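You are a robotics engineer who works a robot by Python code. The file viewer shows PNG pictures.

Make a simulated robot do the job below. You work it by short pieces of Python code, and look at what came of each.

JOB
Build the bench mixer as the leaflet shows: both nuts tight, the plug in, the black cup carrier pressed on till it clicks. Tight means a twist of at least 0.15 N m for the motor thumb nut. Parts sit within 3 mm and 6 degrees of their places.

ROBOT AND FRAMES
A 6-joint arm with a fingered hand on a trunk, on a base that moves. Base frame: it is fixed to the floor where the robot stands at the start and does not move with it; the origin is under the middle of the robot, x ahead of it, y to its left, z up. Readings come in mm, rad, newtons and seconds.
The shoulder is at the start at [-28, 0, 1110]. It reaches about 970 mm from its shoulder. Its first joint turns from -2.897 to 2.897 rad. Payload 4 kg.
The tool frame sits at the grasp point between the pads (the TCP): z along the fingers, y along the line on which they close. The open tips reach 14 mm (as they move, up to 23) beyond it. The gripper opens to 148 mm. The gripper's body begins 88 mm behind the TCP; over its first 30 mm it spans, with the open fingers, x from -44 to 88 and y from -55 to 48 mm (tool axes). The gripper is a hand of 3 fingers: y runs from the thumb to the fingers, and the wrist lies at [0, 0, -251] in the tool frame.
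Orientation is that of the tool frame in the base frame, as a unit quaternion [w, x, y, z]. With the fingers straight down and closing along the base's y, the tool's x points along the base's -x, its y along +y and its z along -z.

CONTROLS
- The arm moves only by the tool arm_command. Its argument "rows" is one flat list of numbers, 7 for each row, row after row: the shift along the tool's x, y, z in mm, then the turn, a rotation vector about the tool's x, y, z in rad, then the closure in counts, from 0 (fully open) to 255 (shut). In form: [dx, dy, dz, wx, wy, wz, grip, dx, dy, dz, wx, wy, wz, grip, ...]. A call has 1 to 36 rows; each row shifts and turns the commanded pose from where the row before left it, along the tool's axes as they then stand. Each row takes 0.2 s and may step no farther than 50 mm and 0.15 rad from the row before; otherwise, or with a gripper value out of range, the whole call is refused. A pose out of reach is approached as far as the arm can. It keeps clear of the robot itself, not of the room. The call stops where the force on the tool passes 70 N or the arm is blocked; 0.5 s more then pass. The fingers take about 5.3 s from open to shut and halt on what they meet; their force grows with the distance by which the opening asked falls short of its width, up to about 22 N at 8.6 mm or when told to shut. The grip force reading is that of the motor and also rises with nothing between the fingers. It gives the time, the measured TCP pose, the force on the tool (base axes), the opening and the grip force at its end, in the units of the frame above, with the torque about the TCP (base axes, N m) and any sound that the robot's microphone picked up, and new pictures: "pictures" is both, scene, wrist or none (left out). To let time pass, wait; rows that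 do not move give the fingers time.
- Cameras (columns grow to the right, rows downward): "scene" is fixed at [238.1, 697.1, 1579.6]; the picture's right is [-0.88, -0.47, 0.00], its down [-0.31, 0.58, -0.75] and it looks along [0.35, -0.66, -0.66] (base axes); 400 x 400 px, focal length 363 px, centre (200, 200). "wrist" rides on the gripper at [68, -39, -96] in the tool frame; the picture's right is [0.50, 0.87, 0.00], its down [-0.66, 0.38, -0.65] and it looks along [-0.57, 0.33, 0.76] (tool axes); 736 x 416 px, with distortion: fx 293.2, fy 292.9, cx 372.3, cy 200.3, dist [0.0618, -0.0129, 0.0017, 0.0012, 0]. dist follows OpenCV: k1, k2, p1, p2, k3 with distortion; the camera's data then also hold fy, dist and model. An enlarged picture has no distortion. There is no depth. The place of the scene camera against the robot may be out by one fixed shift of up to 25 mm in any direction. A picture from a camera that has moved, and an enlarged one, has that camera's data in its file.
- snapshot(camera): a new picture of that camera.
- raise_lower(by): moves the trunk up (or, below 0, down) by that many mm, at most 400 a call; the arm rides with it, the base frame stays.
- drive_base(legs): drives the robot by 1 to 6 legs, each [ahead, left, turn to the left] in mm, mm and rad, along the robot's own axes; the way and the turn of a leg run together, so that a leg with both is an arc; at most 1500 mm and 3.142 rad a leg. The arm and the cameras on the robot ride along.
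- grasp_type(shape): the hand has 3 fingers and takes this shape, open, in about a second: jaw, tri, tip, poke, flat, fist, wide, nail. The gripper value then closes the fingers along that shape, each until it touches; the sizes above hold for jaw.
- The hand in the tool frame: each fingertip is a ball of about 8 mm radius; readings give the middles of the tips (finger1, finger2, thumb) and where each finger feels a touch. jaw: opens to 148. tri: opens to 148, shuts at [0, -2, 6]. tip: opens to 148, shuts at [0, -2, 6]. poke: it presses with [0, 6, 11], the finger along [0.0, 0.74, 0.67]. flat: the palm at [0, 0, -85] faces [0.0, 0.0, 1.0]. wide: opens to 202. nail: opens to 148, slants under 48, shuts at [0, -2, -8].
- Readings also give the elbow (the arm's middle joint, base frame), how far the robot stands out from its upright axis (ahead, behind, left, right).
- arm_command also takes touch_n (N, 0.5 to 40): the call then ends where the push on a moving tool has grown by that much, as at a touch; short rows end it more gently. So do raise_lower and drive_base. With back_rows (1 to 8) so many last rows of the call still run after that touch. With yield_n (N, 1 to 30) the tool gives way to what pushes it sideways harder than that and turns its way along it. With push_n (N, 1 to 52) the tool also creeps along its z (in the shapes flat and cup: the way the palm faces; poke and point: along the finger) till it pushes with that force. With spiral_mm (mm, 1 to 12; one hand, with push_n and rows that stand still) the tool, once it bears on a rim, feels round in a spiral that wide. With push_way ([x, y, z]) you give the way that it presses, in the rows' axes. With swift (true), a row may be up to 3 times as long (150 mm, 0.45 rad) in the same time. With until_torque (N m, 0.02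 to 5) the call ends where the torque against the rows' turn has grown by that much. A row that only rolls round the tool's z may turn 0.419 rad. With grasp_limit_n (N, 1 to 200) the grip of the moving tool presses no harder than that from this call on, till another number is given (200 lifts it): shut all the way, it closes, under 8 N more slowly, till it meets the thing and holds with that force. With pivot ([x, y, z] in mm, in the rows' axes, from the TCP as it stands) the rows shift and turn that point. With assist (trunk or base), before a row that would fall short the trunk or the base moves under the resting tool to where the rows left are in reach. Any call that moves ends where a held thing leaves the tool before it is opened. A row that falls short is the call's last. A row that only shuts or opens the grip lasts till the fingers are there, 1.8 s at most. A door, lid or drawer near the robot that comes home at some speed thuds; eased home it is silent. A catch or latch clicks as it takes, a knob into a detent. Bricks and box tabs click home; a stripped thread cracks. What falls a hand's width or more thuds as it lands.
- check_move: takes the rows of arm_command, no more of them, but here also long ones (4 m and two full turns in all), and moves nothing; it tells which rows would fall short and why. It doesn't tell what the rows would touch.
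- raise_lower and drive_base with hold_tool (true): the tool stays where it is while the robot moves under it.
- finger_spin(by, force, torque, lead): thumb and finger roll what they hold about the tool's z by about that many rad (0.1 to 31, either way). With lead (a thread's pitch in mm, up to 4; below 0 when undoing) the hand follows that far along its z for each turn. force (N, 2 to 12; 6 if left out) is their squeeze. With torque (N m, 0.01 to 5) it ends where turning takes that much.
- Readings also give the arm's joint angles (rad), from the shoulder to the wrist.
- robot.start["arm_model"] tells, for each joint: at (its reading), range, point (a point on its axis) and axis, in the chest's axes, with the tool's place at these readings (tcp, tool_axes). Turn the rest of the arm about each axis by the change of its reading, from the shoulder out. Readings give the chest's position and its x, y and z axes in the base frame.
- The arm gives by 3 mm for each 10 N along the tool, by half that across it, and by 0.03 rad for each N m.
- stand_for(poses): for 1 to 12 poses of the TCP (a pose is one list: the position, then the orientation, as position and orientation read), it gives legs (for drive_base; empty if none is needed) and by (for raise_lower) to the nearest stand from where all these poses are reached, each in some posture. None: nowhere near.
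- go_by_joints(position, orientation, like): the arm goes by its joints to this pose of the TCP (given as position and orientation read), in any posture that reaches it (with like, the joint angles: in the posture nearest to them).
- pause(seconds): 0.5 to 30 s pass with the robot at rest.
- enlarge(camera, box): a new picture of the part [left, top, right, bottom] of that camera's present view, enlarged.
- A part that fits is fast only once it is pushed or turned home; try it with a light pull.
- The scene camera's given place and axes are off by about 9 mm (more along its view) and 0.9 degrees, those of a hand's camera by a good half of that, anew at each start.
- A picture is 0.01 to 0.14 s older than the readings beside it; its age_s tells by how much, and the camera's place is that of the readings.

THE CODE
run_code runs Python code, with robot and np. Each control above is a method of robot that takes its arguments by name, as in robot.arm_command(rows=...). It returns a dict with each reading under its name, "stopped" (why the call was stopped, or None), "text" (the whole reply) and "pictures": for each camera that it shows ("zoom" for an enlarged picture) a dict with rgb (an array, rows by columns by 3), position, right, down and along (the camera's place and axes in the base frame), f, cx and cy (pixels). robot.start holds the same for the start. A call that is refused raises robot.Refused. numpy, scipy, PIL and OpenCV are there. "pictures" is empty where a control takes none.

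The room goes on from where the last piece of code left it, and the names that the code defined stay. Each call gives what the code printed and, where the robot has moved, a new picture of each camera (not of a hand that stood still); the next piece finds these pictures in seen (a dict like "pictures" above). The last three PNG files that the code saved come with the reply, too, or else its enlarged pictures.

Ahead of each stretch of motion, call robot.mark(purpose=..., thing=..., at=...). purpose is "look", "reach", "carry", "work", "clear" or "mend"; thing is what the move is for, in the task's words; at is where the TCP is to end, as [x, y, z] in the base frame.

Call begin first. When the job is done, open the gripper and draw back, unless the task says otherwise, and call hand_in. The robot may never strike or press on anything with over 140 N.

Request:
begin()

```text
The code runs in /workdir/runs/start0.
time_s: 0.0
position: [332.2, -97.3, 1114.4]
orientation: [0.0, 0.0, 1.0, 0.0]
wrist_force: [-0.3, -0.8, 0.3]
torque: [0.0, -0.03, -0.01]
gripper_width: 147.9
grasp_force: 0.0
shape: jaw
fingertips: [[70.8, 40.6, 6.2], [-71.4, 41.2, 5.6], [0.3, -82.5, 5.7]]
joint angles: [0.295, -0.119, 0.0, 2.009, 0.047, 1.112, -1.883]
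elbow: [22.9, 0.4, 1480.6]
trunk travel left (down, up): [-261.0, 56.0]
robot x, y, heading: [1.4, -2.5, 0.003]
stands out: [414.0, 287.0, 348.0, 260.0]
chest position: [-58.3, 0.6, 1114.5]
chest axes: [[0.9894, 0.0, -0.1454], [0.0, 1.0, 0.0], [0.1454, 0.0, 0.9894]]
at 0 s; pictures: scene, wrist
```

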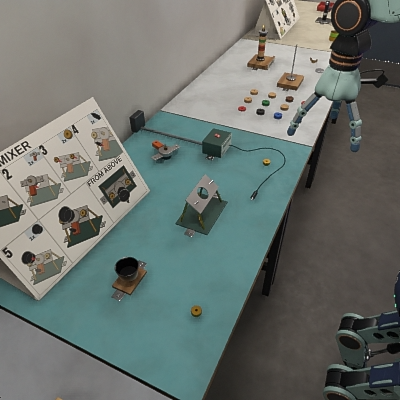

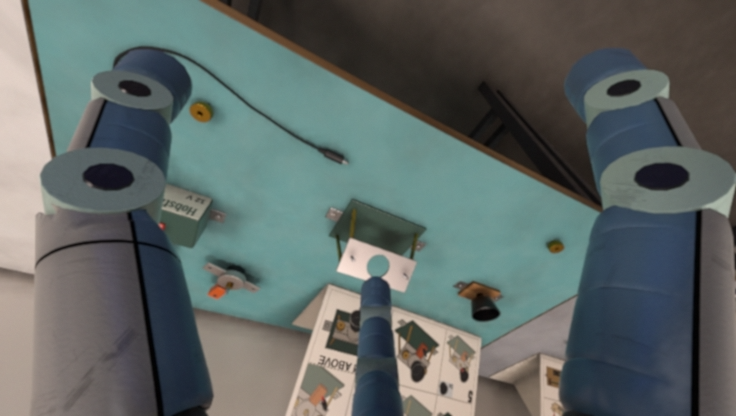

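```python
from PIL import Image
import cv2, json
def sv(p,name):
    Image.fromarray(p['rgb'] if isinstance(p,dict) else p).save(name)
print({k:v for k,v in robot.start.items() if k not in('pictures',)})
r=robot.enlarge(camera='scene',box=[0,90,160,250]); sv(r['pictures']['zoom'],'a.png'); print({k:(v if k!='rgb' else v.shape) for k,v in r['pictures']['zoom'].items()})
r=robot.enlarge(camera='scene',box=[0,170,140,310]); sv(r['pictures']['zoom'],'b.png')
r=robot.enlarge(camera='scene',box=[130,100,300,270]); sv(r['pictures']['zoom'],'c.png')
```

```text
{'stopped': None, 'text': 'time_s: 0.0\nposition: [332.2, -97.3, 1114.4]\norientation: [0.0, 0.0, 1.0, 0.0]\nwrist_force: [-0.3, -0.8, 0.3]\ntorque: [0.0, -0.03, -0.01]\ngripper_width: 147.9\ngrasp_force: 0.0\nshape: jaw\nfingertips: [[70.8, 40.6, 6.2], [-71.4, 41.2, 5.6], [0.3, -82.5, 5.7]]\njoint angles: [0.295, -0.119, 0.0, 2.009, 0.047, 1.112, -1.883]\nelbow: [22.9, 0.4, 1480.6]\ntrunk travel left (down, up): [-261.0, 56.0]\nrobot x, y, heading: [1.4, -2.5, 0.003]\nstands out: [414.0, 287.0, 348.0, 260.0]\nchest position: [-58.3, 0.6, 1114.5]\nchest axes: [[0.9894, 0.0, -0.1454], [0.0, 1.0, 0.0], [0.1454, 0.0, 0.9894]]', 'time_s': 0.0, 'position': [332.2, -97.3, 1114.4], 'orientation': [0.0, 0.0, 1.0, 0.0], 'wrist_force': [-0.3, -0.8, 0.3], 'torque': [0.0, -0.03, -0.01], 'gripper_width': 147.9, 'grasp_force': 0.0, 'shape': 'jaw', 'fingertips': [[70.8, 40.6, 6.2], [-71.4, 41.2, 5.6], [0.3, -82.5, 5.7]], 'joint angles': [0.295, -0.119, 0.0, 2.009, 0.047, 1.112, -1.883], 'elbow': [22.9, 0.4, 1480.6], 'trunk travel left (down, up)': [-261.0, 56.0], 'robot x, y, heading': [1.4, -2.5, 0.003], 'stands out': [414.0, 287.0, 348.0, 260.0], 'chest position': [-58.3, 0.6, 1114.5], 'chest axes': [[0.9894, 0.0, -0.1454], [0.0, 1.0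, 0.0], [0.1454, 0.0, 0.9894]], 'arm_model': {'at': [0.29479, -0.11868, 0.0, 2.00887, 0.04712, 1.11195, -1.88338], 'range': [[-2.86234, 2.86234], [-1.46608, 2.05949], [0.0, 0.0], [0.03491, 2.56563], [-2.86234, 2.86234], [-2.00713, 2.00713], [-3.00197, 3.00197]], 'point': [[30.0, 0.0, -167.5], [30.0, 0.0, 0.0], [17.3, 3.9, 111.5], [23.7, 1.9, 376.3], [135.6, -32.1, 377.6], [349.1, -96.9, 303.8], [359.3, -96.9, 234.6]], 'axis': [[0.0, 0.0, -1.0], [0.2905, 0.9569, 0.0], [0.0, 0.0, 0.0], [0.2905, 0.9569, 0.0], [0.9085, -0.2758, -0.3141], [0.3044, 0.9515, 0.0448], [0.1456, 0.0, -0.9893]], 'slides': [False, False, False, False, False, False, False], 'tcp': [385.6, -96.9, 55.8], 'tool_axes': [[-0.9893, 0.0001, -0.1456], [0.0001, 1.0, 0.0], [0.1456, 0.0, -0.9893]]}}
{'position': array([ 238.1,  697.1, 1579.6]), 'right': array([-0.8839, -0.4678,  0.    ]), 'down': array([-0.3085,  0.583 , -0.7516]), 'along': array([ 0.3516, -0.6643, -0.6596]), 'f': 906.4, 'cx': 500.0, 'cy': 275.0, 'age_s': 0.03, 'rgb': (400, 400, 3)}
at 0 s; pictures: a.png, b.png, c.png
```

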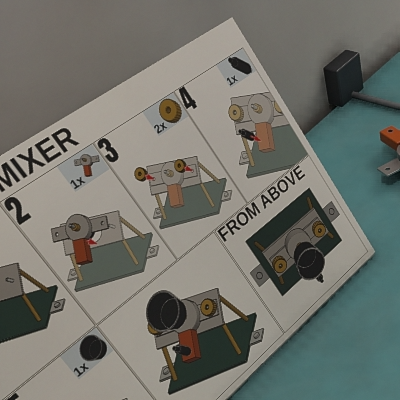

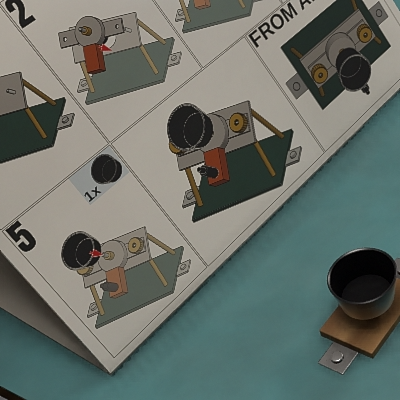

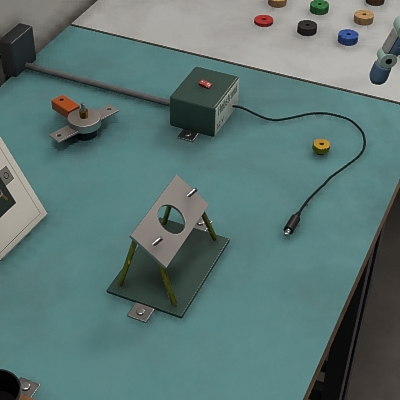

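```python
def zoom(cam,box,name=None,up=2):
    r=robot.enlarge(camera=cam,box=box); p=r['pictures']['zoom']
    if name:
        im=Image.fromarray(p['rgb']); 
        im=im.resize((im.width*up,im.height*up),Image.LANCZOS); im.save(name)
    return p
a=zoom('scene',[0,145,70,215],'a.png');b=zoom('scene',[35,120,105,190],'b.png');c=zoom('scene',[70,100,140,170],'c.png')
```

```text
at 0 s; pictures: a.png, b.png, c.png
```

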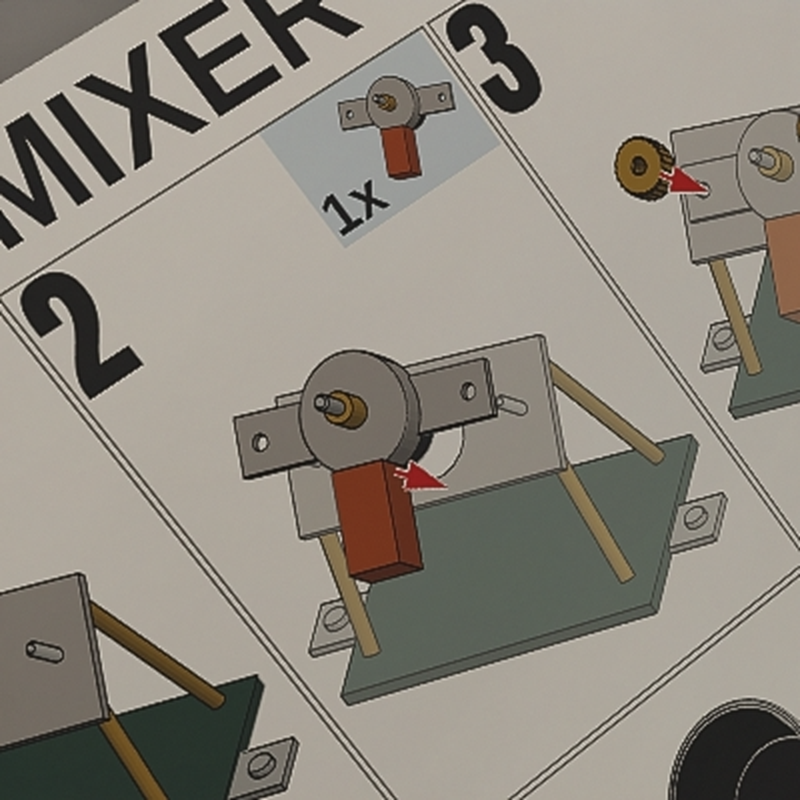

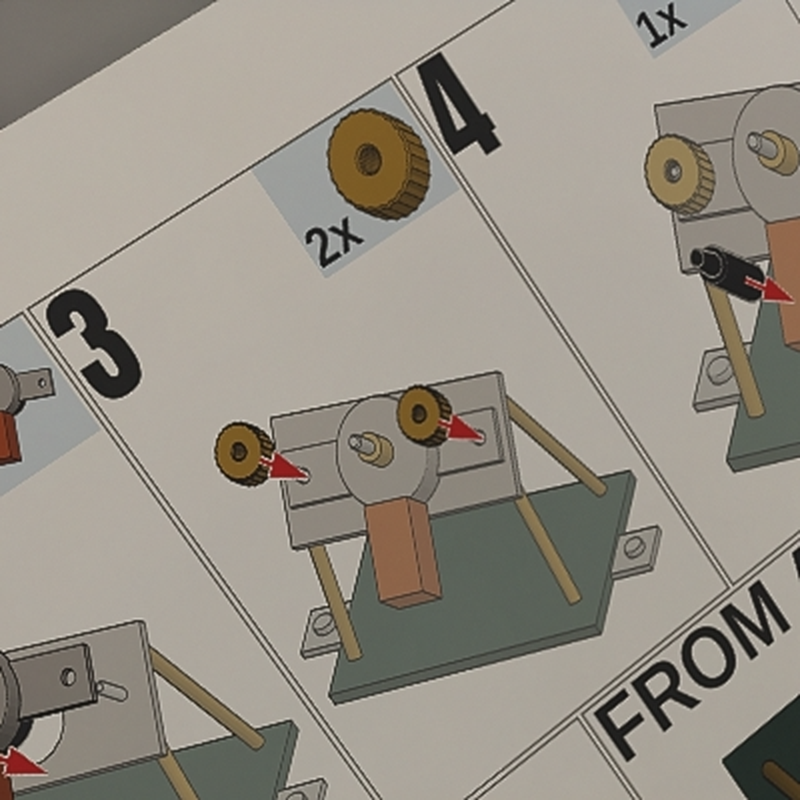

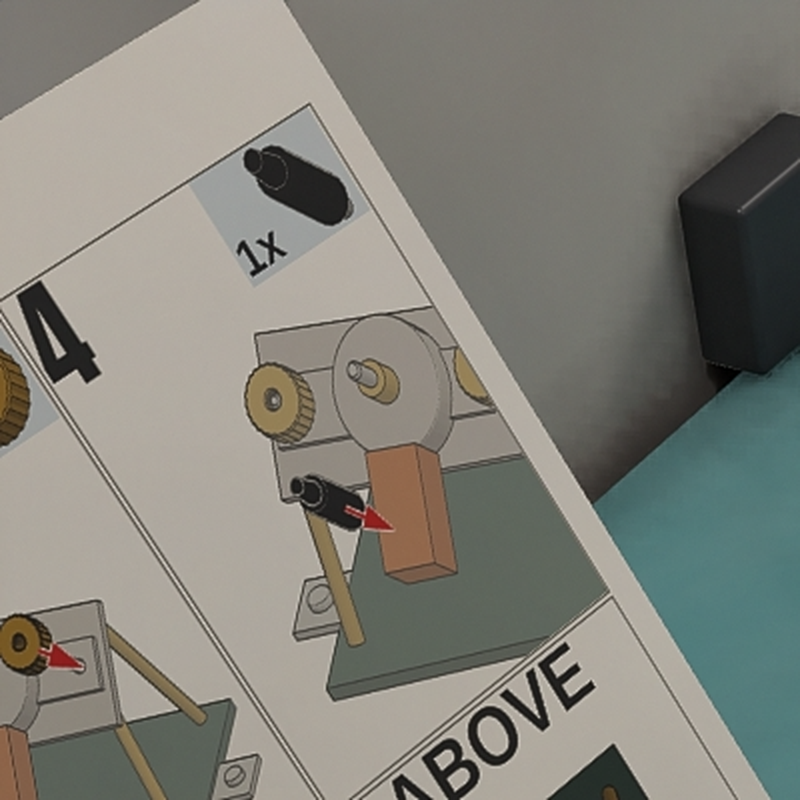

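```python
a=zoom('scene',[0,220,72,292],'a.png');b=zoom('scene',[45,190,112,257],'b.png');c=zoom('scene',[83,153,150,220],'c.png')
```

```text
at 0 s; pictures: a.png, b.png, c.png
```

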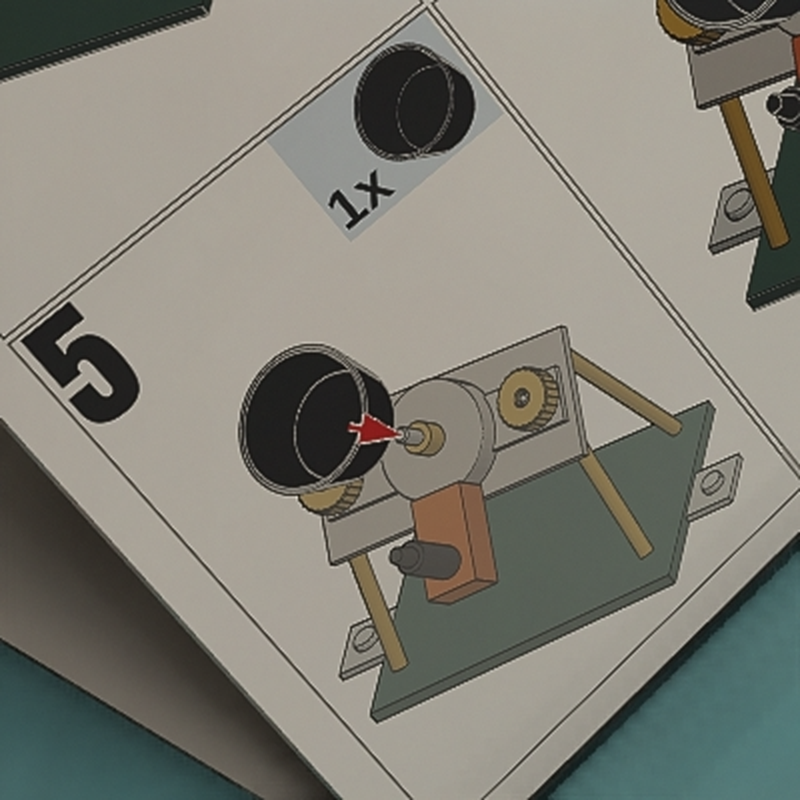

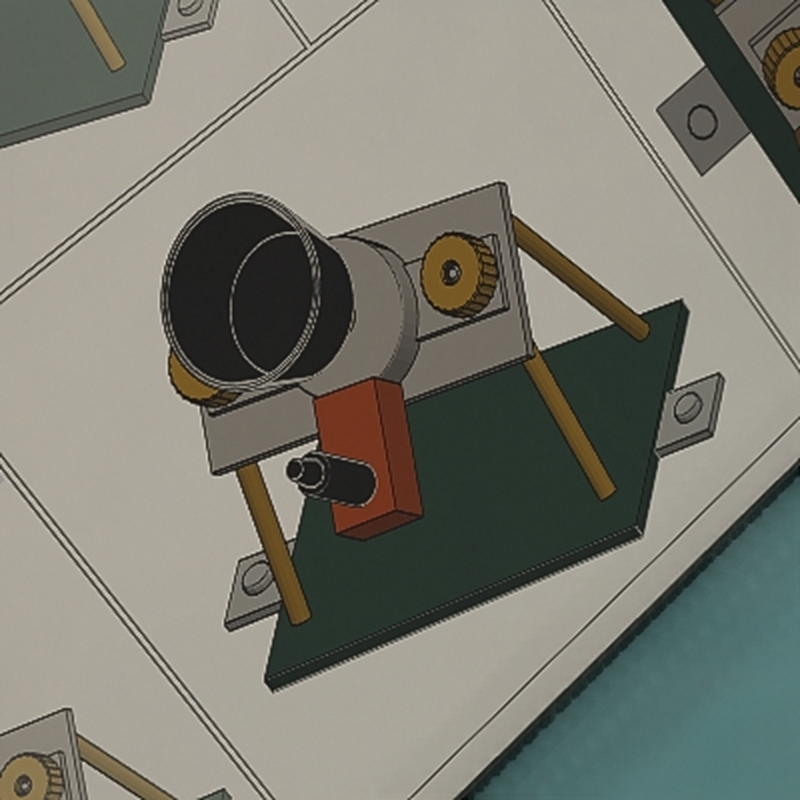

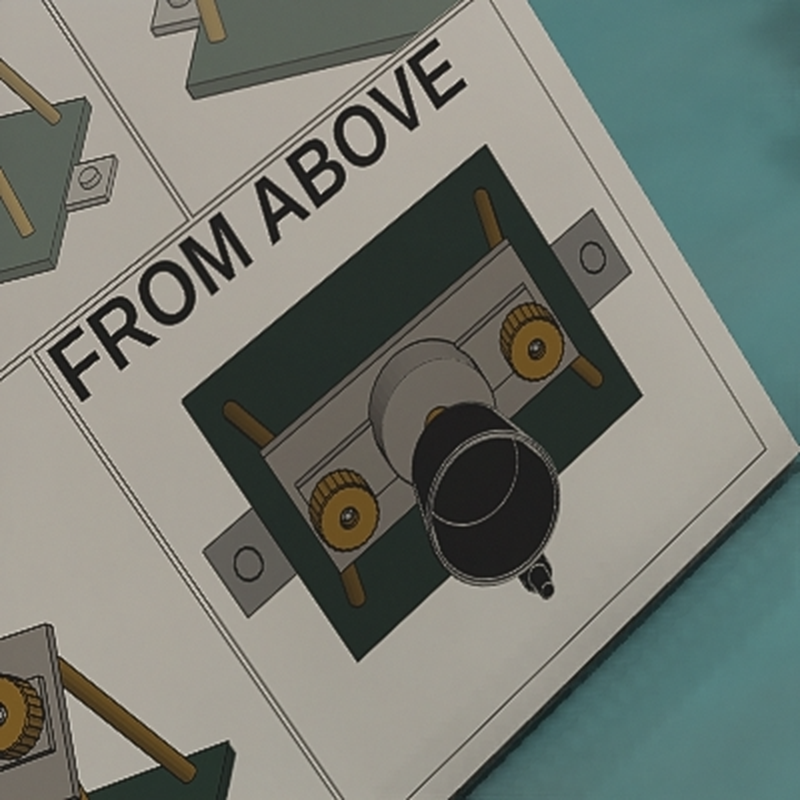

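```python
Z={}
Z['stand']=zoom('scene',[165,170,235,240],'a.png');Z['motor']=zoom('scene',[132,118,198,184],'b.png');Z['cup']=zoom('scene',[95,243,161,309],'c.png')
```

```text
at 0 s; pictures: a.png, b.png, c.png
```

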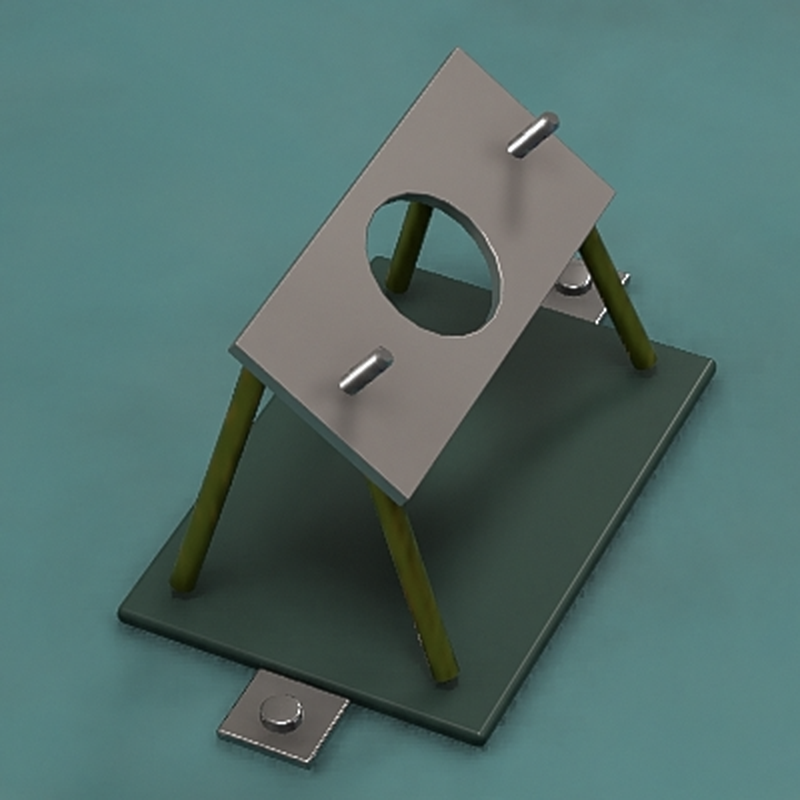

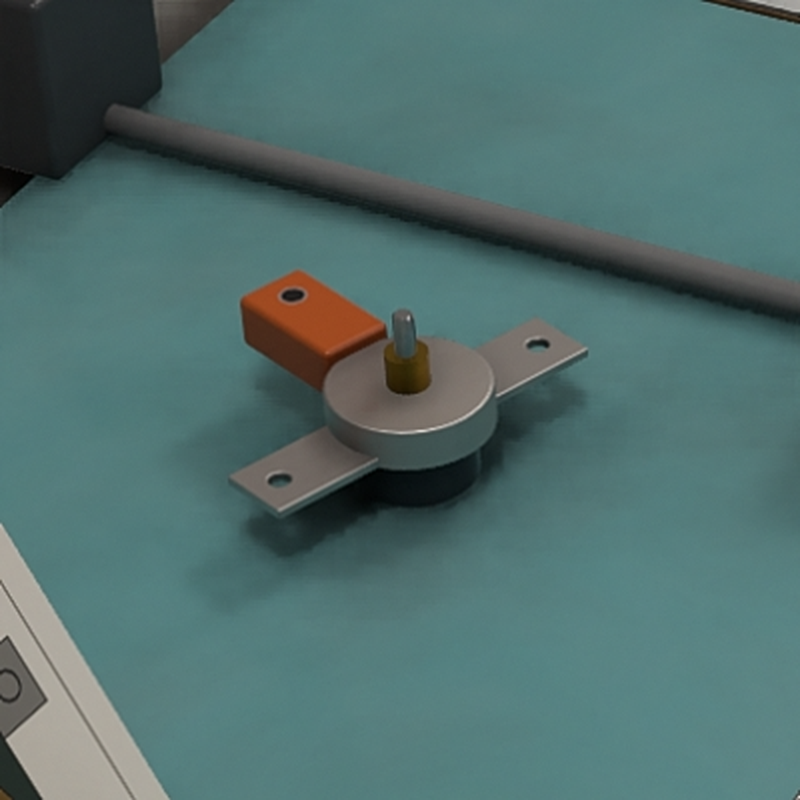

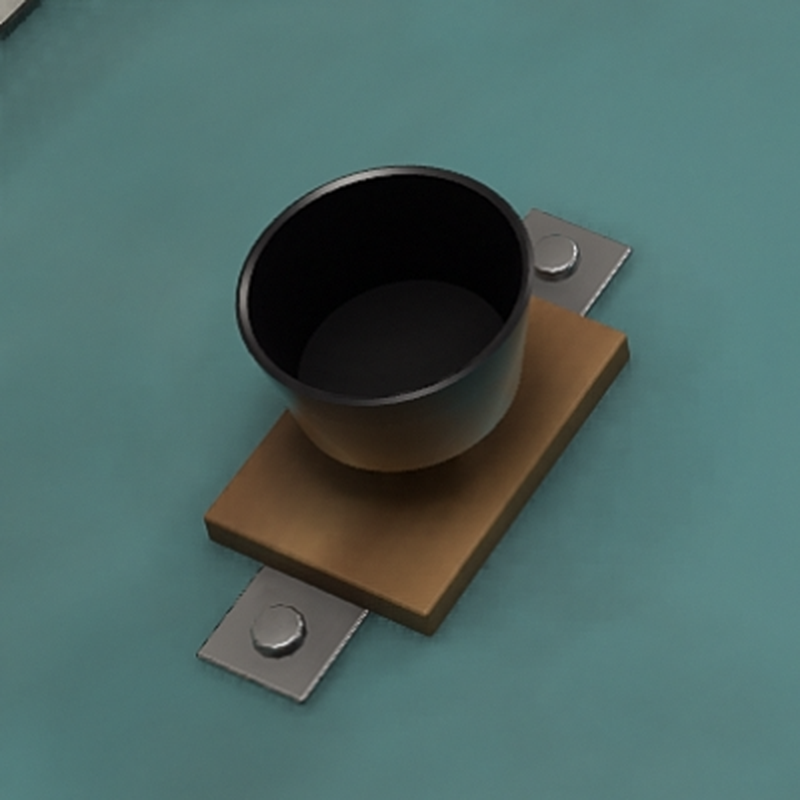

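```python
Z['plug']=zoom('scene',[228,142,294,208],'a.png');Z['nut2']=zoom('scene',[163,278,229,344],'b.png');Z['psu']=zoom('scene',[190,115,256,181],'c.png')
```

```text
at 0 s; pictures: a.png, b.png, c.png
```

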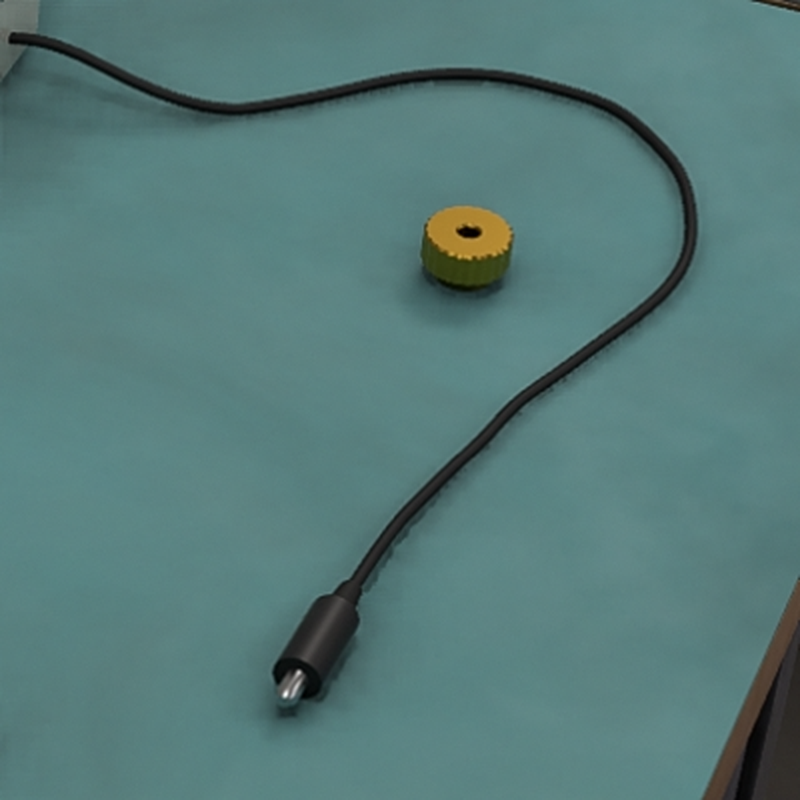

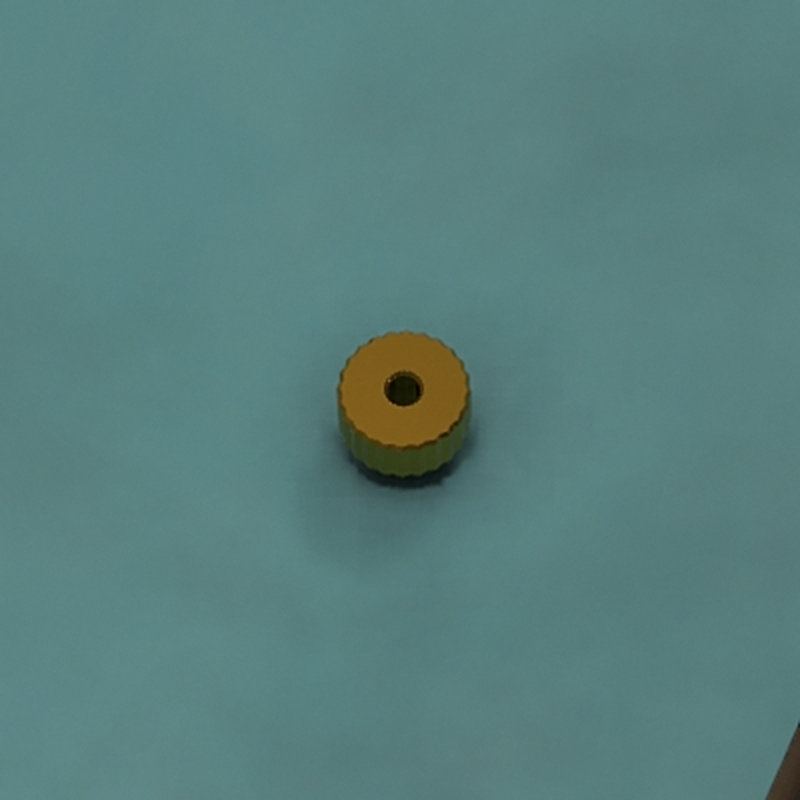

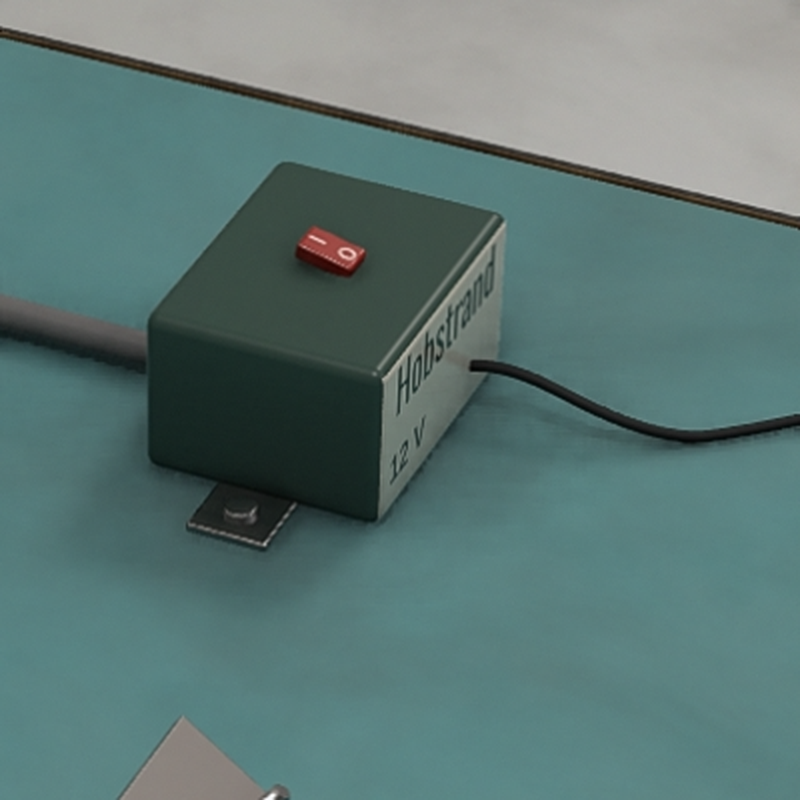

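```python
W={}
W['stand']=zoom('wrist',[300,185,450,305],'a.png',1);W['motor']=zoom('wrist',[170,240,300,320],'b.png',1);W['plug']=zoom('wrist',[180,80,370,190],'c.png',1)
for k in W: print({k:(v if k!='rgb' else v.shape) for k,v in W[k].items()})
print({k:(v if k!='rgb' else v.shape) for k,v in robot.start['pictures']['wrist'].items()})
```

```text
{'position': array([ 263.4, -135.4, 1211.2]), 'right': array([-0.5014,  0.8652, -0.0021]), 'down': array([0.6534, 0.3803, 0.6545]), 'along': array([ 0.5671,  0.3269, -0.756 ]), 'f': 1024.0, 'cx': 358.9, 'cy': 53.3, 'age_s': 0.039, 'rgb': (416, 736, 3)}
{'position': array([ 263.4, -135.4, 1211.2]), 'right': array([-0.5014,  0.8652, -0.0021]), 'down': array([0.6534, 0.3803, 0.6545]), 'along': array([ 0.5671,  0.3269, -0.756 ]), 'f': 1533.4, 'cx': 1071.0, 'cy': -201.5, 'age_s': 0.039, 'rgb': (416, 736, 3)}
{'position': array([ 263.4, -135.4, 1211.2]), 'right': array([-0.5014,  0.8652, -0.0021]), 'down': array([0.6534, 0.3803, 0.6545]), 'along': array([ 0.5671,  0.3269, -0.756 ]), 'f': 1116.6, 'cx': 730.8, 'cy': 455.0, 'age_s': 0.039, 'rgb': (416, 736, 3)}
{'position': array([ 263.4, -135.4, 1211.2]), 'right': array([-0.5014,  0.8652, -0.0021]), 'down': array([0.6534, 0.3803, 0.6545]), 'along': array([ 0.5671,  0.3269, -0.756 ]), 'f': 293.2, 'cx': 372.3, 'cy': 200.3, 'fy': 292.9, 'dist': array([ 0.0618, -0.0129,  0.0017,  0.0012,  0.    ]), 'model': 'radial', 'age_s': 0.039, 'rgb': (416, 736, 3)}
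at 0 s; pictures: a.png, b.png, c.png
```

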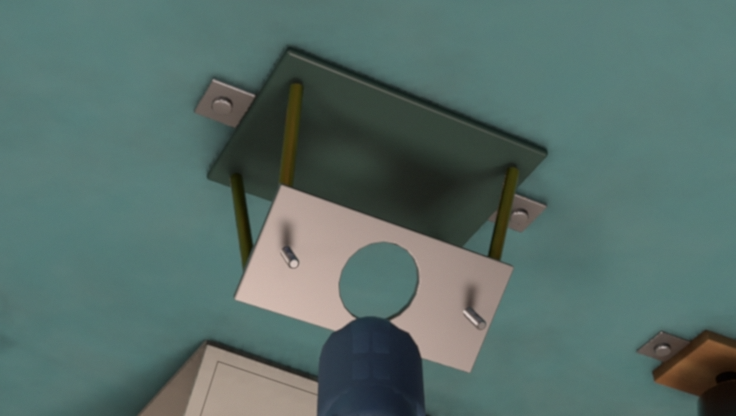

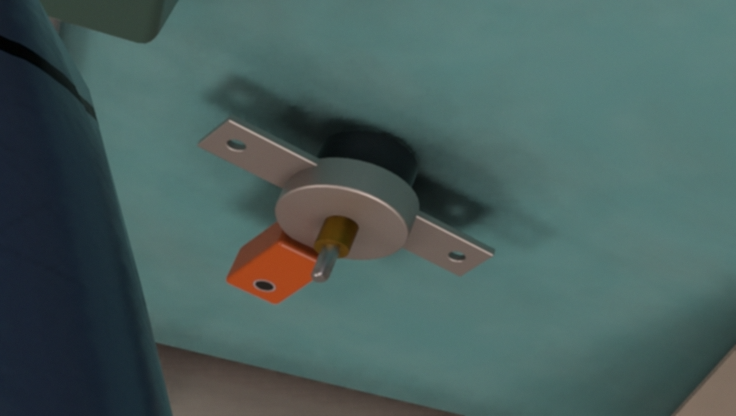

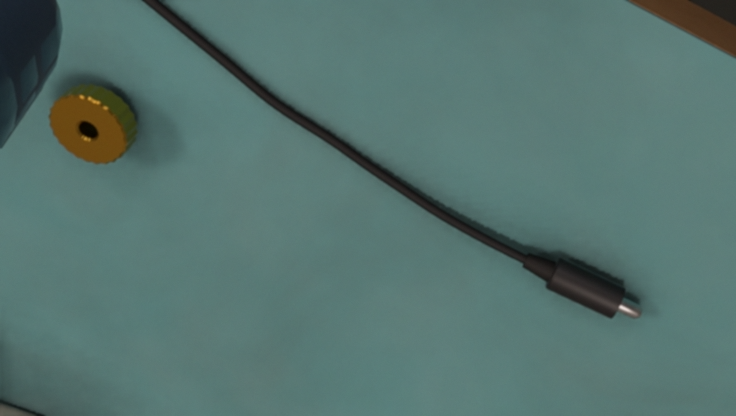

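```python
from scipy.spatial.transform import Rotation as Rot
from scipy.optimize import least_squares
np.set_printoptions(precision=3,suppress=True,linewidth=160)
def ray(p,u,v):
    d=np.array(p['along'])+np.array(p['right'])*(u-p['cx'])/p['f']+np.array(p['down'])*(v-p['cy'])/p.get('fy',p['f'])
    return np.array(p['position'],float),d/np.linalg.norm(d)
def tri(rays):
    A=np.zeros((3,3));b=np.zeros(3)
    for o,d in rays:
        M=np.eye(3)-np.outer(d,d);A+=M;b+=M@o
    x=np.linalg.solve(A,b)
    return x,[float(np.round(np.linalg.norm(np.cross(x-o,d)),1)) for o,d in rays]
def onz(p,u,v,z):
    o,d=ray(p,u,v);return o+d*(z-o[2])/d[2]
pts={
'plateTR':('stand',(458,47),'stand',(235,297)),
'plateBR':('stand',(616,191),'stand',(281,185)),
'plateBL':('stand',(408,499),'stand',(513,267)),
'plateTL':('stand',(234,344),'stand',(471,372)),
'studRtip':('stand',(551,120),'stand',(294,264)),
'studLtip':('stand',(384,355),'stand',(482,325)),
'studRb':('stand',(514,151),'stand',(286,250)),
'studLb':('stand',(346,386),'stand',(468,312)),
'baseFR':('stand',(716,362),'stand',(289,48)),
'baseFL':('stand',(482,735),'stand',(548,153)),
'boltL':('stand',(281,710),'stand',(519,217)),
'boltR':('stand',(573,274),'stand',(221,106)),
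'holeA':('motor',(538,344),'motor',(236,146)),
'holeB':('motor',(279,480),'motor',(457,257)),
'sock':('motor',(292,295),'motor',(264,286)),
'shaft':('motor',(403,314),'motor',(320,276)),
'nut1':('plug',(469,231),'plug',(88,130)),
'plugtip':('plug',(287,702),'plug',(639,312)),
'plugrear':('plug',(354,584),'plug',(526,260)),
}
P0={}
for k,(a,ua,b,ub) in pts.items():
    x,e=tri([ray(Z[a],ua[0]/2,ua[1]/2),ray(W[b],*ub)]);P0[k]=x;print(k,x,e)
W['cup']=zoom('wrist',[430,265,553,334],'a.png',1);W['nut2']=zoom('wrist',[490,215,613,284],'b.png',1);W['leaf']=zoom('wrist',[280,280,520,416],'c.png',1)
```

```text
plateTR [591.599  -9.119 970.58 ] [8.9, 8.9]
plateBR [549.39  -11.096 942.729] [7.6, 7.6]
plateBL [547.296 102.15  938.64 ] [5.6, 5.6]
plateTL [589.239 105.049 967.934] [6.9, 6.9]
studRtip [561.182   2.225 968.851] [7.9, 7.9]
studLtip [559.195  90.469 966.207] [6.6, 6.6]
studRb [570.36    2.492 955.977] [8.1, 8.1]
studLb [568.655  91.112 953.691] [6.5, 6.5]
baseFR [525.133 -22.896 889.713] [6.9, 6.9]
baseFL [522.865 112.244 884.919] [4.8, 4.8]
boltL [566.97  127.522 885.088] [5.1, 5.1]
boltR [570.073 -33.725 891.085] [7.9, 7.9]
holeA [ 781.92  -169.411  906.624] [12.3, 12.3]
holeB [812.425 -85.709 904.315] [10.9, 10.9]
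sock [ 845.069 -143.586  918.039] [12.2, 12.2]
shaft [ 798.073 -128.16   934.501] [12.4, 12.4]
nut1 [ 484.168 -227.923  913.701] [9.5, 9.5]
plugtip [466.909 -57.796 895.29 ] [5.3, 5.3]
plugrear [466.051 -99.744 899.665] [6.5, 6.5]
at 0 s; pictures: a.png, b.png, c.png
```

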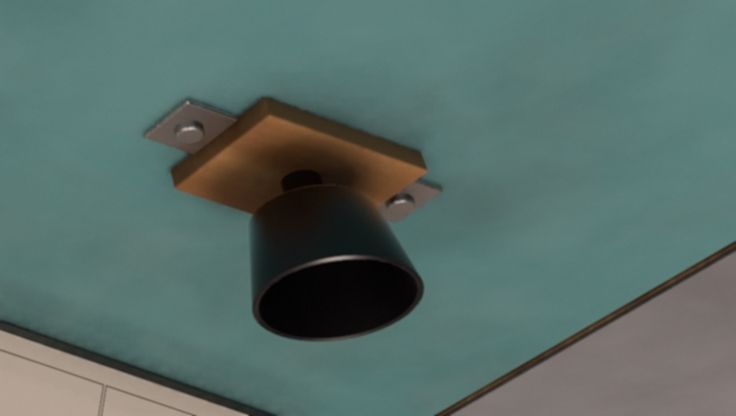

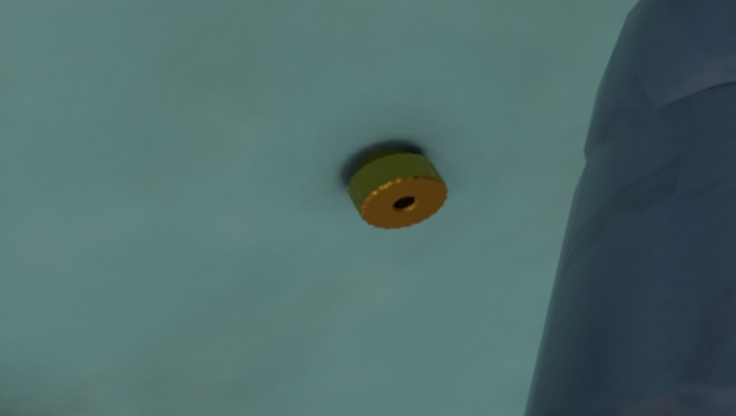

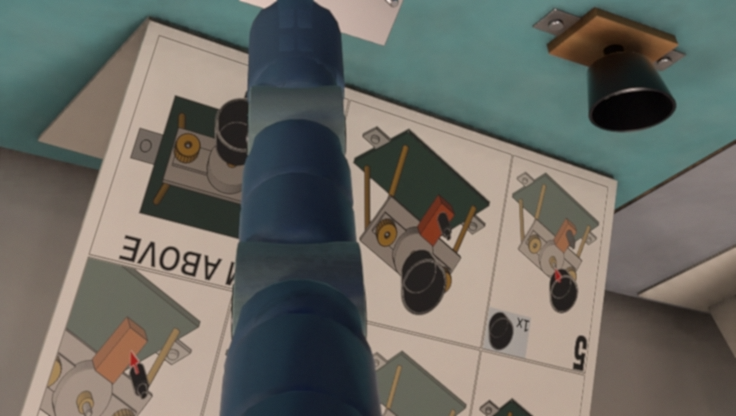

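```python
Z['hand']=zoom('scene',[280,60,380,160],'a.png');Z['legs']=zoom('scene',[200,200,400,400],'b.png');Z['hand2']=zoom('scene',[280,0,400,120],'c.png')
S=robot.start['pictures']['scene']
for uv in [(313,147),(203,398),(160,111),(0,310)]: print(uv,onz(S,*uv,885))
print('cup',tri([ray(Z['cup'],386/2,285/2),ray(W['cup'],339,298)]))
print('nut2',tri([ray(Z['nut2'],404/2,388/2),ray(W['nut2'],404,203)]))
for uv in [(150,192),(38,300)]: print('leaf',uv,onz(S,*uv,885))
def quat(R):
    q=Rot.from_matrix(R).as_quat();return [float(q[3]),float(q[0]),float(q[1]),float(q[2])]
def qR(q): return Rot.from_quat([q[1],q[2],q[3],q[0]]).as_matrix()
R0=qR([0,0,1,0])
def Rz(a): return Rot.from_euler('z',a,degrees=True).as_matrix()
def Ry(a): return Rot.from_euler('y',a,degrees=True).as_matrix()
def Rx(a): return Rot.from_euler('x',a,degrees=True).as_matrix()
Rt=Ry(-35)@R0
print(Rt)
poses=[[797,-128,920]+quat(R0),[797,-128,1020]+quat(R0),[560,47,968]+quat(Rt),[520,47,1020]+quat(Rt),[484,-228,905]+quat(R0),[440,290,905]+quat(R0),[600,270,930]+quat(R0)]
print(robot.stand_for(poses=poses)['text'])
```

```text
(313, 147) [ 391.281 -434.114  885.   ]
(203, 398) [352.239 470.015 885.   ]
(160, 111) [1005.37  -407.827  885.   ]
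(0, 310) [821.529 517.572 885.   ]
cup (array([622.176, 319.518, 925.491]), [3.7, 3.7])
nut2 (array([445.373, 321.133, 887.772]), [0.7, 0.7])
leaf (150, 192) [756.919  35.297 885.   ]
leaf (38, 300) [768.074 461.115 885.   ]
[[-0.819  0.     0.574]
 [ 0.     1.     0.   ]
 [-0.574  0.    -0.819]]
legs: [[225.0, -150.0, 0.0]]
by: 0.0
at 0 s; pictures: scene, wrist, a.png, b.png, c.png
```

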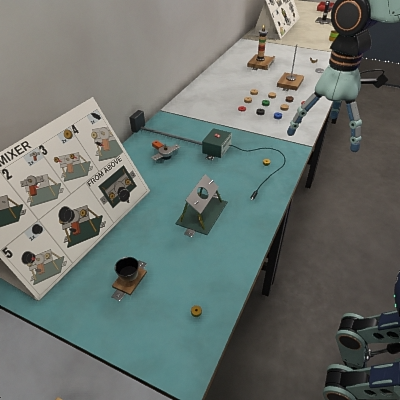

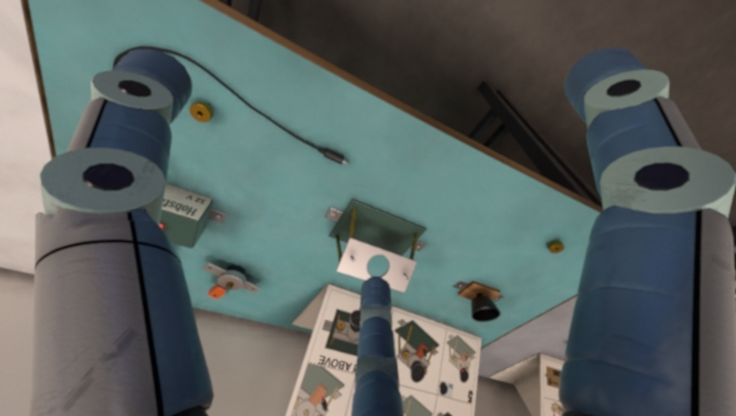

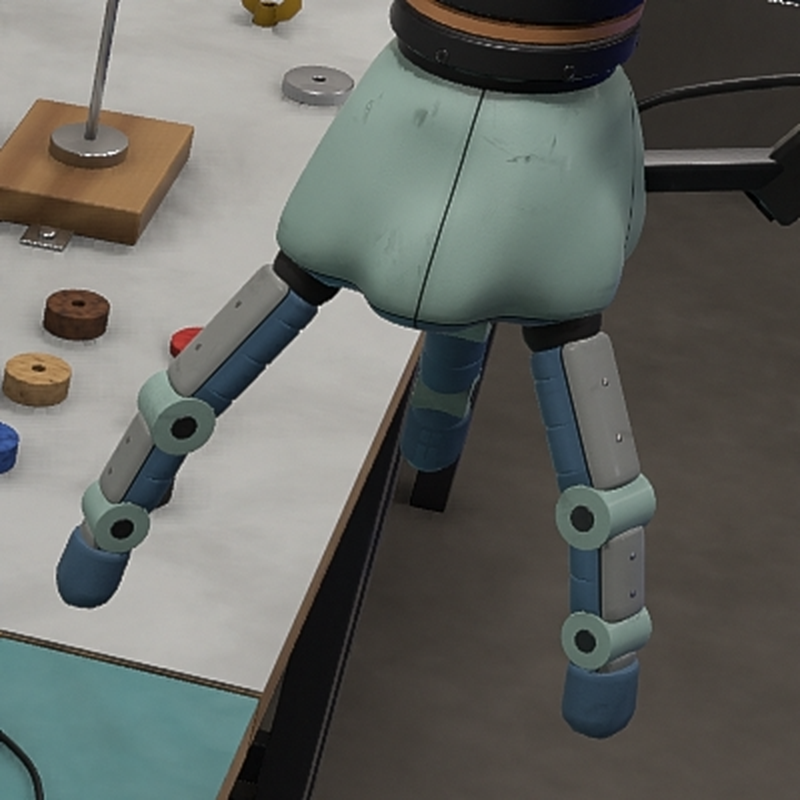

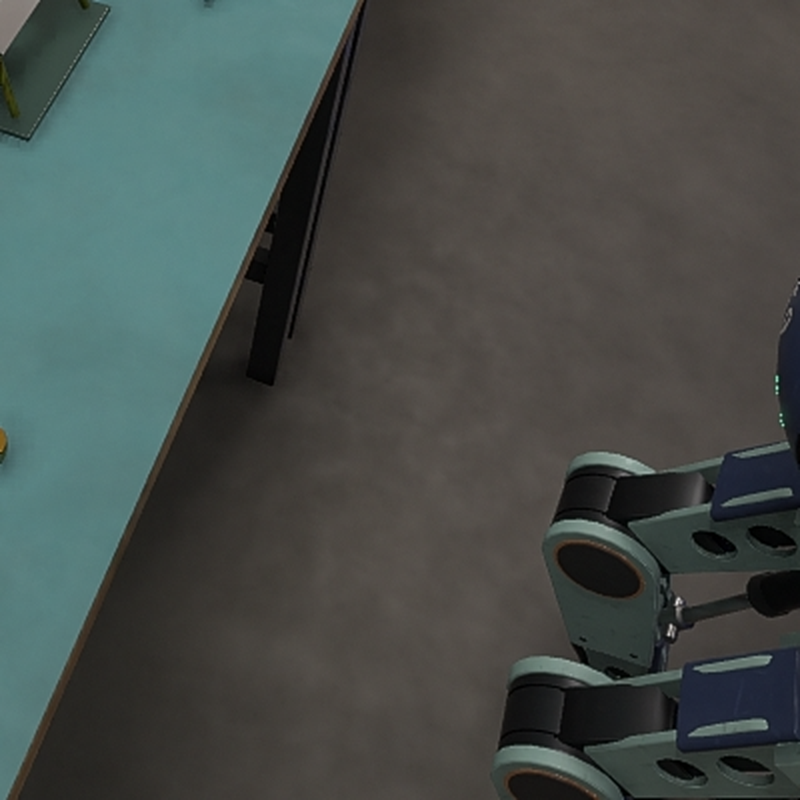

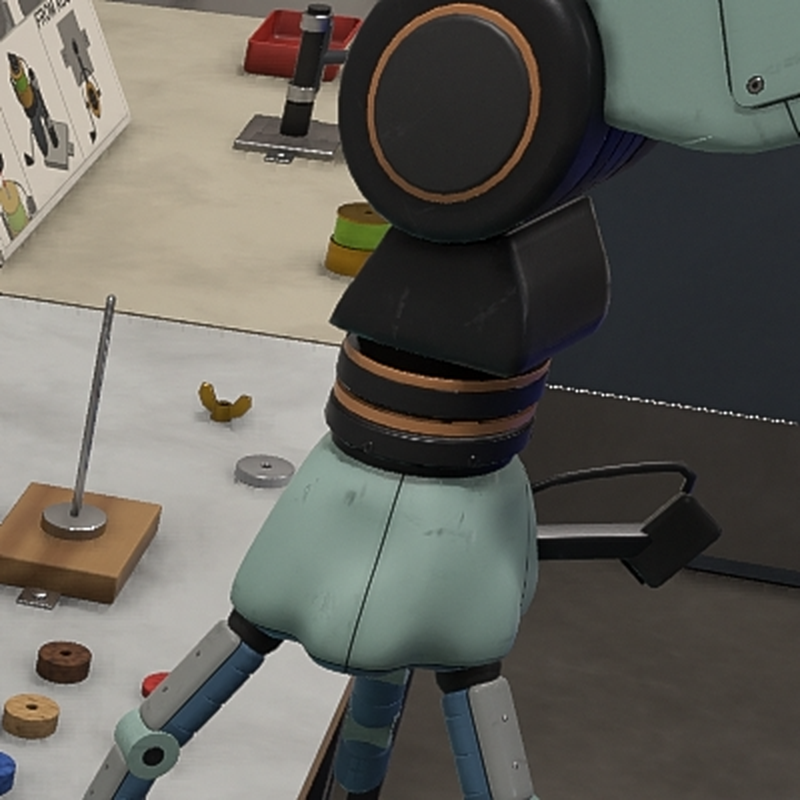

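```python
for z in [400,450,500,550,600,650]:
    print(z,onz(Z['legs'],599/2,570/2,z),onz(Z['legs'],553/2,797/2,z),onz(Z['legs'],543/2,545/2,z))
print('foot',onz(Z['legs'],262/2,382/2,0),onz(Z['legs'],290/2,338/2,0),onz(Z['legs'],290/2,338/2,150))
AM=robot.start['arm_model']
AT=np.array(AM['at']);RNG=np.array(AM['range']);AP=np.array(AM['point']);AX=np.array(AM['axis'])
def fk(q,cp,cR):
    p=np.array(AM['tcp'],float);R=np.array(AM['tool_axes']).T.copy()
    for i in range(6,-1,-1):
        if i==2: continue
        a=AX[i]/np.linalg.norm(AX[i]);Ri=Rot.from_rotvec(a*(q[i]-AT[i])).as_matrix()
        p=AP[i]+Ri@(p-AP[i]);R=Ri@R
    return cp+cR@p,cR@R
cp0=np.array(robot.start['chest position']);cR0=np.array(robot.start['chest axes']).T
print(fk(AT,cp0,cR0))
IDX=[0,1,3,4,5,6]
def ik(p,R,q0,cp,cR):
    def f(x):
        q=np.zeros(7);q[IDX]=x;pp,RR=fk(q,cp,cR)
        return np.r_[pp-p,200*Rot.from_matrix(RR@R.T).as_rotvec()]
    s=least_squares(f,np.array(q0)[IDX]);q=np.zeros(7);q[IDX]=s.x
    m=np.minimum(q-RNG[:,0],RNG[:,1]-q)[IDX]
    return q,round(float(np.linalg.norm(s.fun)),1),round(float(m.min()),2)
def q0for(psi): 
    q=AT.copy();q[6]=-1.588-np.radians(psi);q[0]=0;return q
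tests={'motor':([797,-128,920],Rz(12)@R0,12),'motorup':([797,-128,1000],Rz(12)@R0,12),
'place':([560,47,968],Ry(-35)@Rz(-150)@R0,-150),'preplace':([520,47,1025],Ry(-35)@Rz(-150)@R0,-150),
'nutR':([525,3,1020],Ry(-35)@Rz(-120)@R0,-120),
'nut1':([484,-228,905],Rz(-90)@R0,-90),'nut1up':([484,-228,1000],Rz(-90)@R0,-90),'nut2':([445,321,905],Rz(-90)@R0,-90),'cup':([622,320,930],Rz(-90)@R0,-90),'cupup':([622,320,1000],Rz(-90)@R0,-90),
'cupon':([510,47,1040],Ry(-35)@Rz(-90)@R0,-90),'plugin':([490,47,985],Ry(-35)@Rz(-90)@R0,-90),
'plug':([466,-80,895],Rx(45)@Rz(-180)@R0,-180)}
for b in [(150,-130),(170,-130),(190,-150),(225,-150)]:
    print(b)
    for k,(p,R,psi) in tests.items():
        print('  ',k,*ik(np.array(p),R,q0for(psi),cp0+np.array([b[0],b[1],0]),cR0))
```

```text
400 [ 71.665 -79.046 400.   ] [ 67.648 122.753 400.   ] [118.774 -79.686 400.   ]
450 [ 78.72  -46.147 450.   ] [ 74.873 147.098 450.   ] [123.832 -46.76  450.   ]
500 [ 85.774 -13.249 500.   ] [ 82.098 171.443 500.   ] [128.889 -13.835 500.   ]
550 [ 92.829  19.65  550.   ] [ 89.323 195.788 550.   ] [133.947  19.091 550.   ]
600 [ 99.884  52.549 600.   ] [ 96.548 220.133 600.   ] [139.005  52.017 600.   ]
650 [106.939  85.447 650.   ] [103.773 244.478 650.   ] [144.063  84.943 650.   ]
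foot [ 441.905 -399.299    0.   ] [ 432.891 -479.812   -0.   ] [ 414.394 -368.052  150.   ]
(array([ 331.326,  -96.3  , 1113.642]), array([[-1.,  0.,  0.],
       [ 0.,  1.,  0.],
       [-0., -0., -1.]]))
(150, -130)
   motor [-0.002  0.891  0.     0.926 -0.     1.178 -1.778] 0.0 0.83
   motorup [-0.002  0.823  0.     0.826 -0.     1.346 -1.778] 0.0 0.66
   place [-0.558  0.166  0.     2.348 -1.693  0.375  3.176] 0.0 -0.17
   preplace [-0.645 -0.037  0.     2.401 -1.29   0.444  2.809] 0.0 0.16
   nutR [-0.504 -0.078  0.     2.46  -1.378  0.344  2.271] 0.0 0.11
   nut1 [ 0.273  0.251  0.     2.255  0.082  0.497 -0.343] 0.0 0.31
   nut1up [ 0.284  0.046  0.     2.18   0.058  0.776 -0.322] 0.0 0.39
   nut2 [-0.963  0.641  0.     1.6   -0.164  0.823  1.069] 0.0 0.97
   cup [-0.747  0.907  0.     0.941 -0.107  1.188  0.782] 0.0 0.82
   cupup [-0.758  0.849  0.     0.852 -0.103  1.336  0.777] 0.0 0.67
   cupon [-0.67  -0.089  0.     2.407 -1.196  0.476  1.676] 0.0 0.16
   plugin [-0.697  0.021  0.     2.511 -1.605  0.457  2.155] 0.0 0.05
   plug [0.353 0.466 0.    2.284 1.046 0.94  0.276] 0.0 0.28
(170, -130)
   motor [-0.002  0.82   0.     1.07  -0.     1.106 -1.778] 0.0 0.9
   motorup [-0.002  0.741  0.     0.985 -0.     1.269 -1.778] 0.0 0.74
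   place [-0.591  0.138  0.     2.401 -1.719  0.398  3.233] 0.0 -0.23
   preplace [-0.687 -0.071  0.     2.448 -1.301  0.469  2.856] 0.0 0.12
   nutR [-0.541 -0.117  0.     2.51  -1.394  0.367  2.316] 0.0 0.06
   nut1 [ 0.288  0.219  0.     2.316  0.092  0.468 -0.367] 0.0 0.25
   nut1up [ 0.3    0.003  0.     2.239  0.062  0.76  -0.342] 0.0 0.33
   nut2 [-0.993  0.621  0.     1.649 -0.171  0.799  1.108] 0.0 0.92
   cup [-0.768  0.856  0.     1.047 -0.112  1.135  0.81 ] 0.0 0.87
   cupup [-0.779  0.791  0.     0.968 -0.107  1.28   0.805] 0.0 0.73
   cupon [-0.716 -0.124  0.     2.452 -1.205  0.504  1.722] 0.0 0.11
   plugin [-0.746 -0.007  0.     2.556 -1.598  0.485  2.192] 0.0 0.01
   plug [0.373 0.447 0.    2.343 1.057 0.926 0.228] 0.0 0.22
(190, -150)
   motor [-0.034  0.759  0.     1.192 -0.006  1.045 -1.743] 0.0 0.96
   motorup [-0.035  0.673  0.     1.116 -0.006  1.207 -1.743] 0.0 0.8
   place [-0.68   0.137  0.     2.415 -1.662  0.448  3.251] 0.0 -0.25
   preplace [-0.789 -0.068  0.     2.455 -1.282  0.533  2.917] 0.0 0.08
   nutR [-0.649 -0.124  0.     2.528 -1.371  0.438  2.379] 0.0 0.04
   nut1 [ 0.246  0.176  0.     2.393  0.085  0.432 -0.321] 0.0 0.17
   nut1up [ 0.257 -0.054  0.     2.312  0.055  0.743 -0.295] 0.0 0.25
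   nut2 [-1.043  0.64   0.     1.623 -0.174  0.812  1.159] 0.0 0.94
   cup [-0.812  0.859  0.     1.05  -0.117  1.134  0.856] 0.0 0.87
   cupup [-0.823  0.794  0.     0.971 -0.112  1.279  0.85 ] 0.0 0.73
   cupon [-0.821 -0.119  0.     2.457 -1.195  0.57   1.795] 0.0 0.11
   plugin [-0.854  0.003  0.     2.558 -1.528  0.545  2.216] 0.0 0.01
   plug [0.338 0.421 0.    2.423 1.124 0.891 0.174] 0.0 0.14
(225, -150)
   motor [-0.037  0.665  0.     1.38  -0.007  0.951 -1.74 ] 0.0 1.06
   motorup [-0.037  0.568  0.     1.312 -0.006  1.116 -1.741] 0.0 0.89
   place [-0.756  0.094  0.     2.497  1.475 -0.493  0.187] 0.0 0.07
   preplace [-0.886 -0.117  0.     2.525 -1.271  0.59   2.989] 0.0 0.01
   nutR [-0.742 -0.185  0.     2.604 -1.356  0.495  2.44 ] 0.0 -0.04
   nut1 [ 0.276  0.121  0.     2.496  0.105  0.386 -0.371] 0.0 0.07
   nut1up [ 0.289 -0.133  0.     2.41   0.062  0.726 -0.333] 0.0 0.16
   nut2 [-1.1    0.611  0.     1.695 -0.186  0.778  1.229] 0.0 0.87
   cup [-0.852  0.788  0.     1.199 -0.126  1.061  0.908] 0.0 0.95
   cupup [-0.864  0.715  0.     1.13  -0.119  1.204  0.902] 0.0 0.8
   cupon [-0.924 -0.169  0.     2.523 -1.184  0.633  1.869] 0.0 0.04
   plugin [-0.963 -0.033  0.     2.623  1.655 -0.601 -0.865] 0.0 -0.06
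   plug [0.377 0.397 0.    2.523 1.146 0.868 0.079] 0.0 0.04
at 0 s; pictures: none, as the robot has not moved
```

```python
LAST=robot.start
def show(r,extra=False):
    global LAST
    LAST=r
    keep=['time_s','position','orientation','wrist_force','torque','gripper_width','grasp_force','fingertips','joint angles']
    skip=['elbow','trunk travel','stands out','chest axes','shape','robot x','chest position']
    for l in r['text'].split('\n'):
        if extra or not any(l.startswith(s) for s in skip): print(l)
    print('stopped:',r['stopped'])
    return r
def pose(r=None):
    r=r or LAST
    return np.array(r['position'],float),qR(r['orientation'])
for k in W: W[k]['tool']=pose(robot.start)
robot.mark(purpose='reach',thing='motor',at=[797,-128,920])
r=show(robot.drive_base(legs=[[150,-140,0]]),True)
```

```text
time_s: 2.2
position: [481.8, -236.9, 1113.2]
orientation: [0.0, 0.0, 1.0, 0.0]
wrist_force: [-0.8, -0.8, -0.7]
torque: [0.02, -0.03, -0.04]
gripper_width: 147.9
grasp_force: 0.1
shape: jaw
fingertips: [[70.8, 40.6, 6.2], [-71.4, 41.2, 5.6], [0.3, -82.5, 5.7]]
joint angles: [0.295, -0.119, 0.0, 2.009, 0.047, 1.112, -1.883]
elbow: [172.0, -137.9, 1481.0]
trunk travel left (down, up): [-261.0, 56.0]
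robot x, y, heading: [150.8, -137.8, -0.002]
stands out: [415.0, 287.0, 348.0, 260.0]
chest position: [93.1, -139.8, 1114.9]
chest axes: [[0.9893, 0.0001, -0.1456], [-0.0001, 1.0, 0.0003], [0.1456, -0.0003, 0.9893]]
stopped: None
at 2 s; pictures: scene, wrist
```

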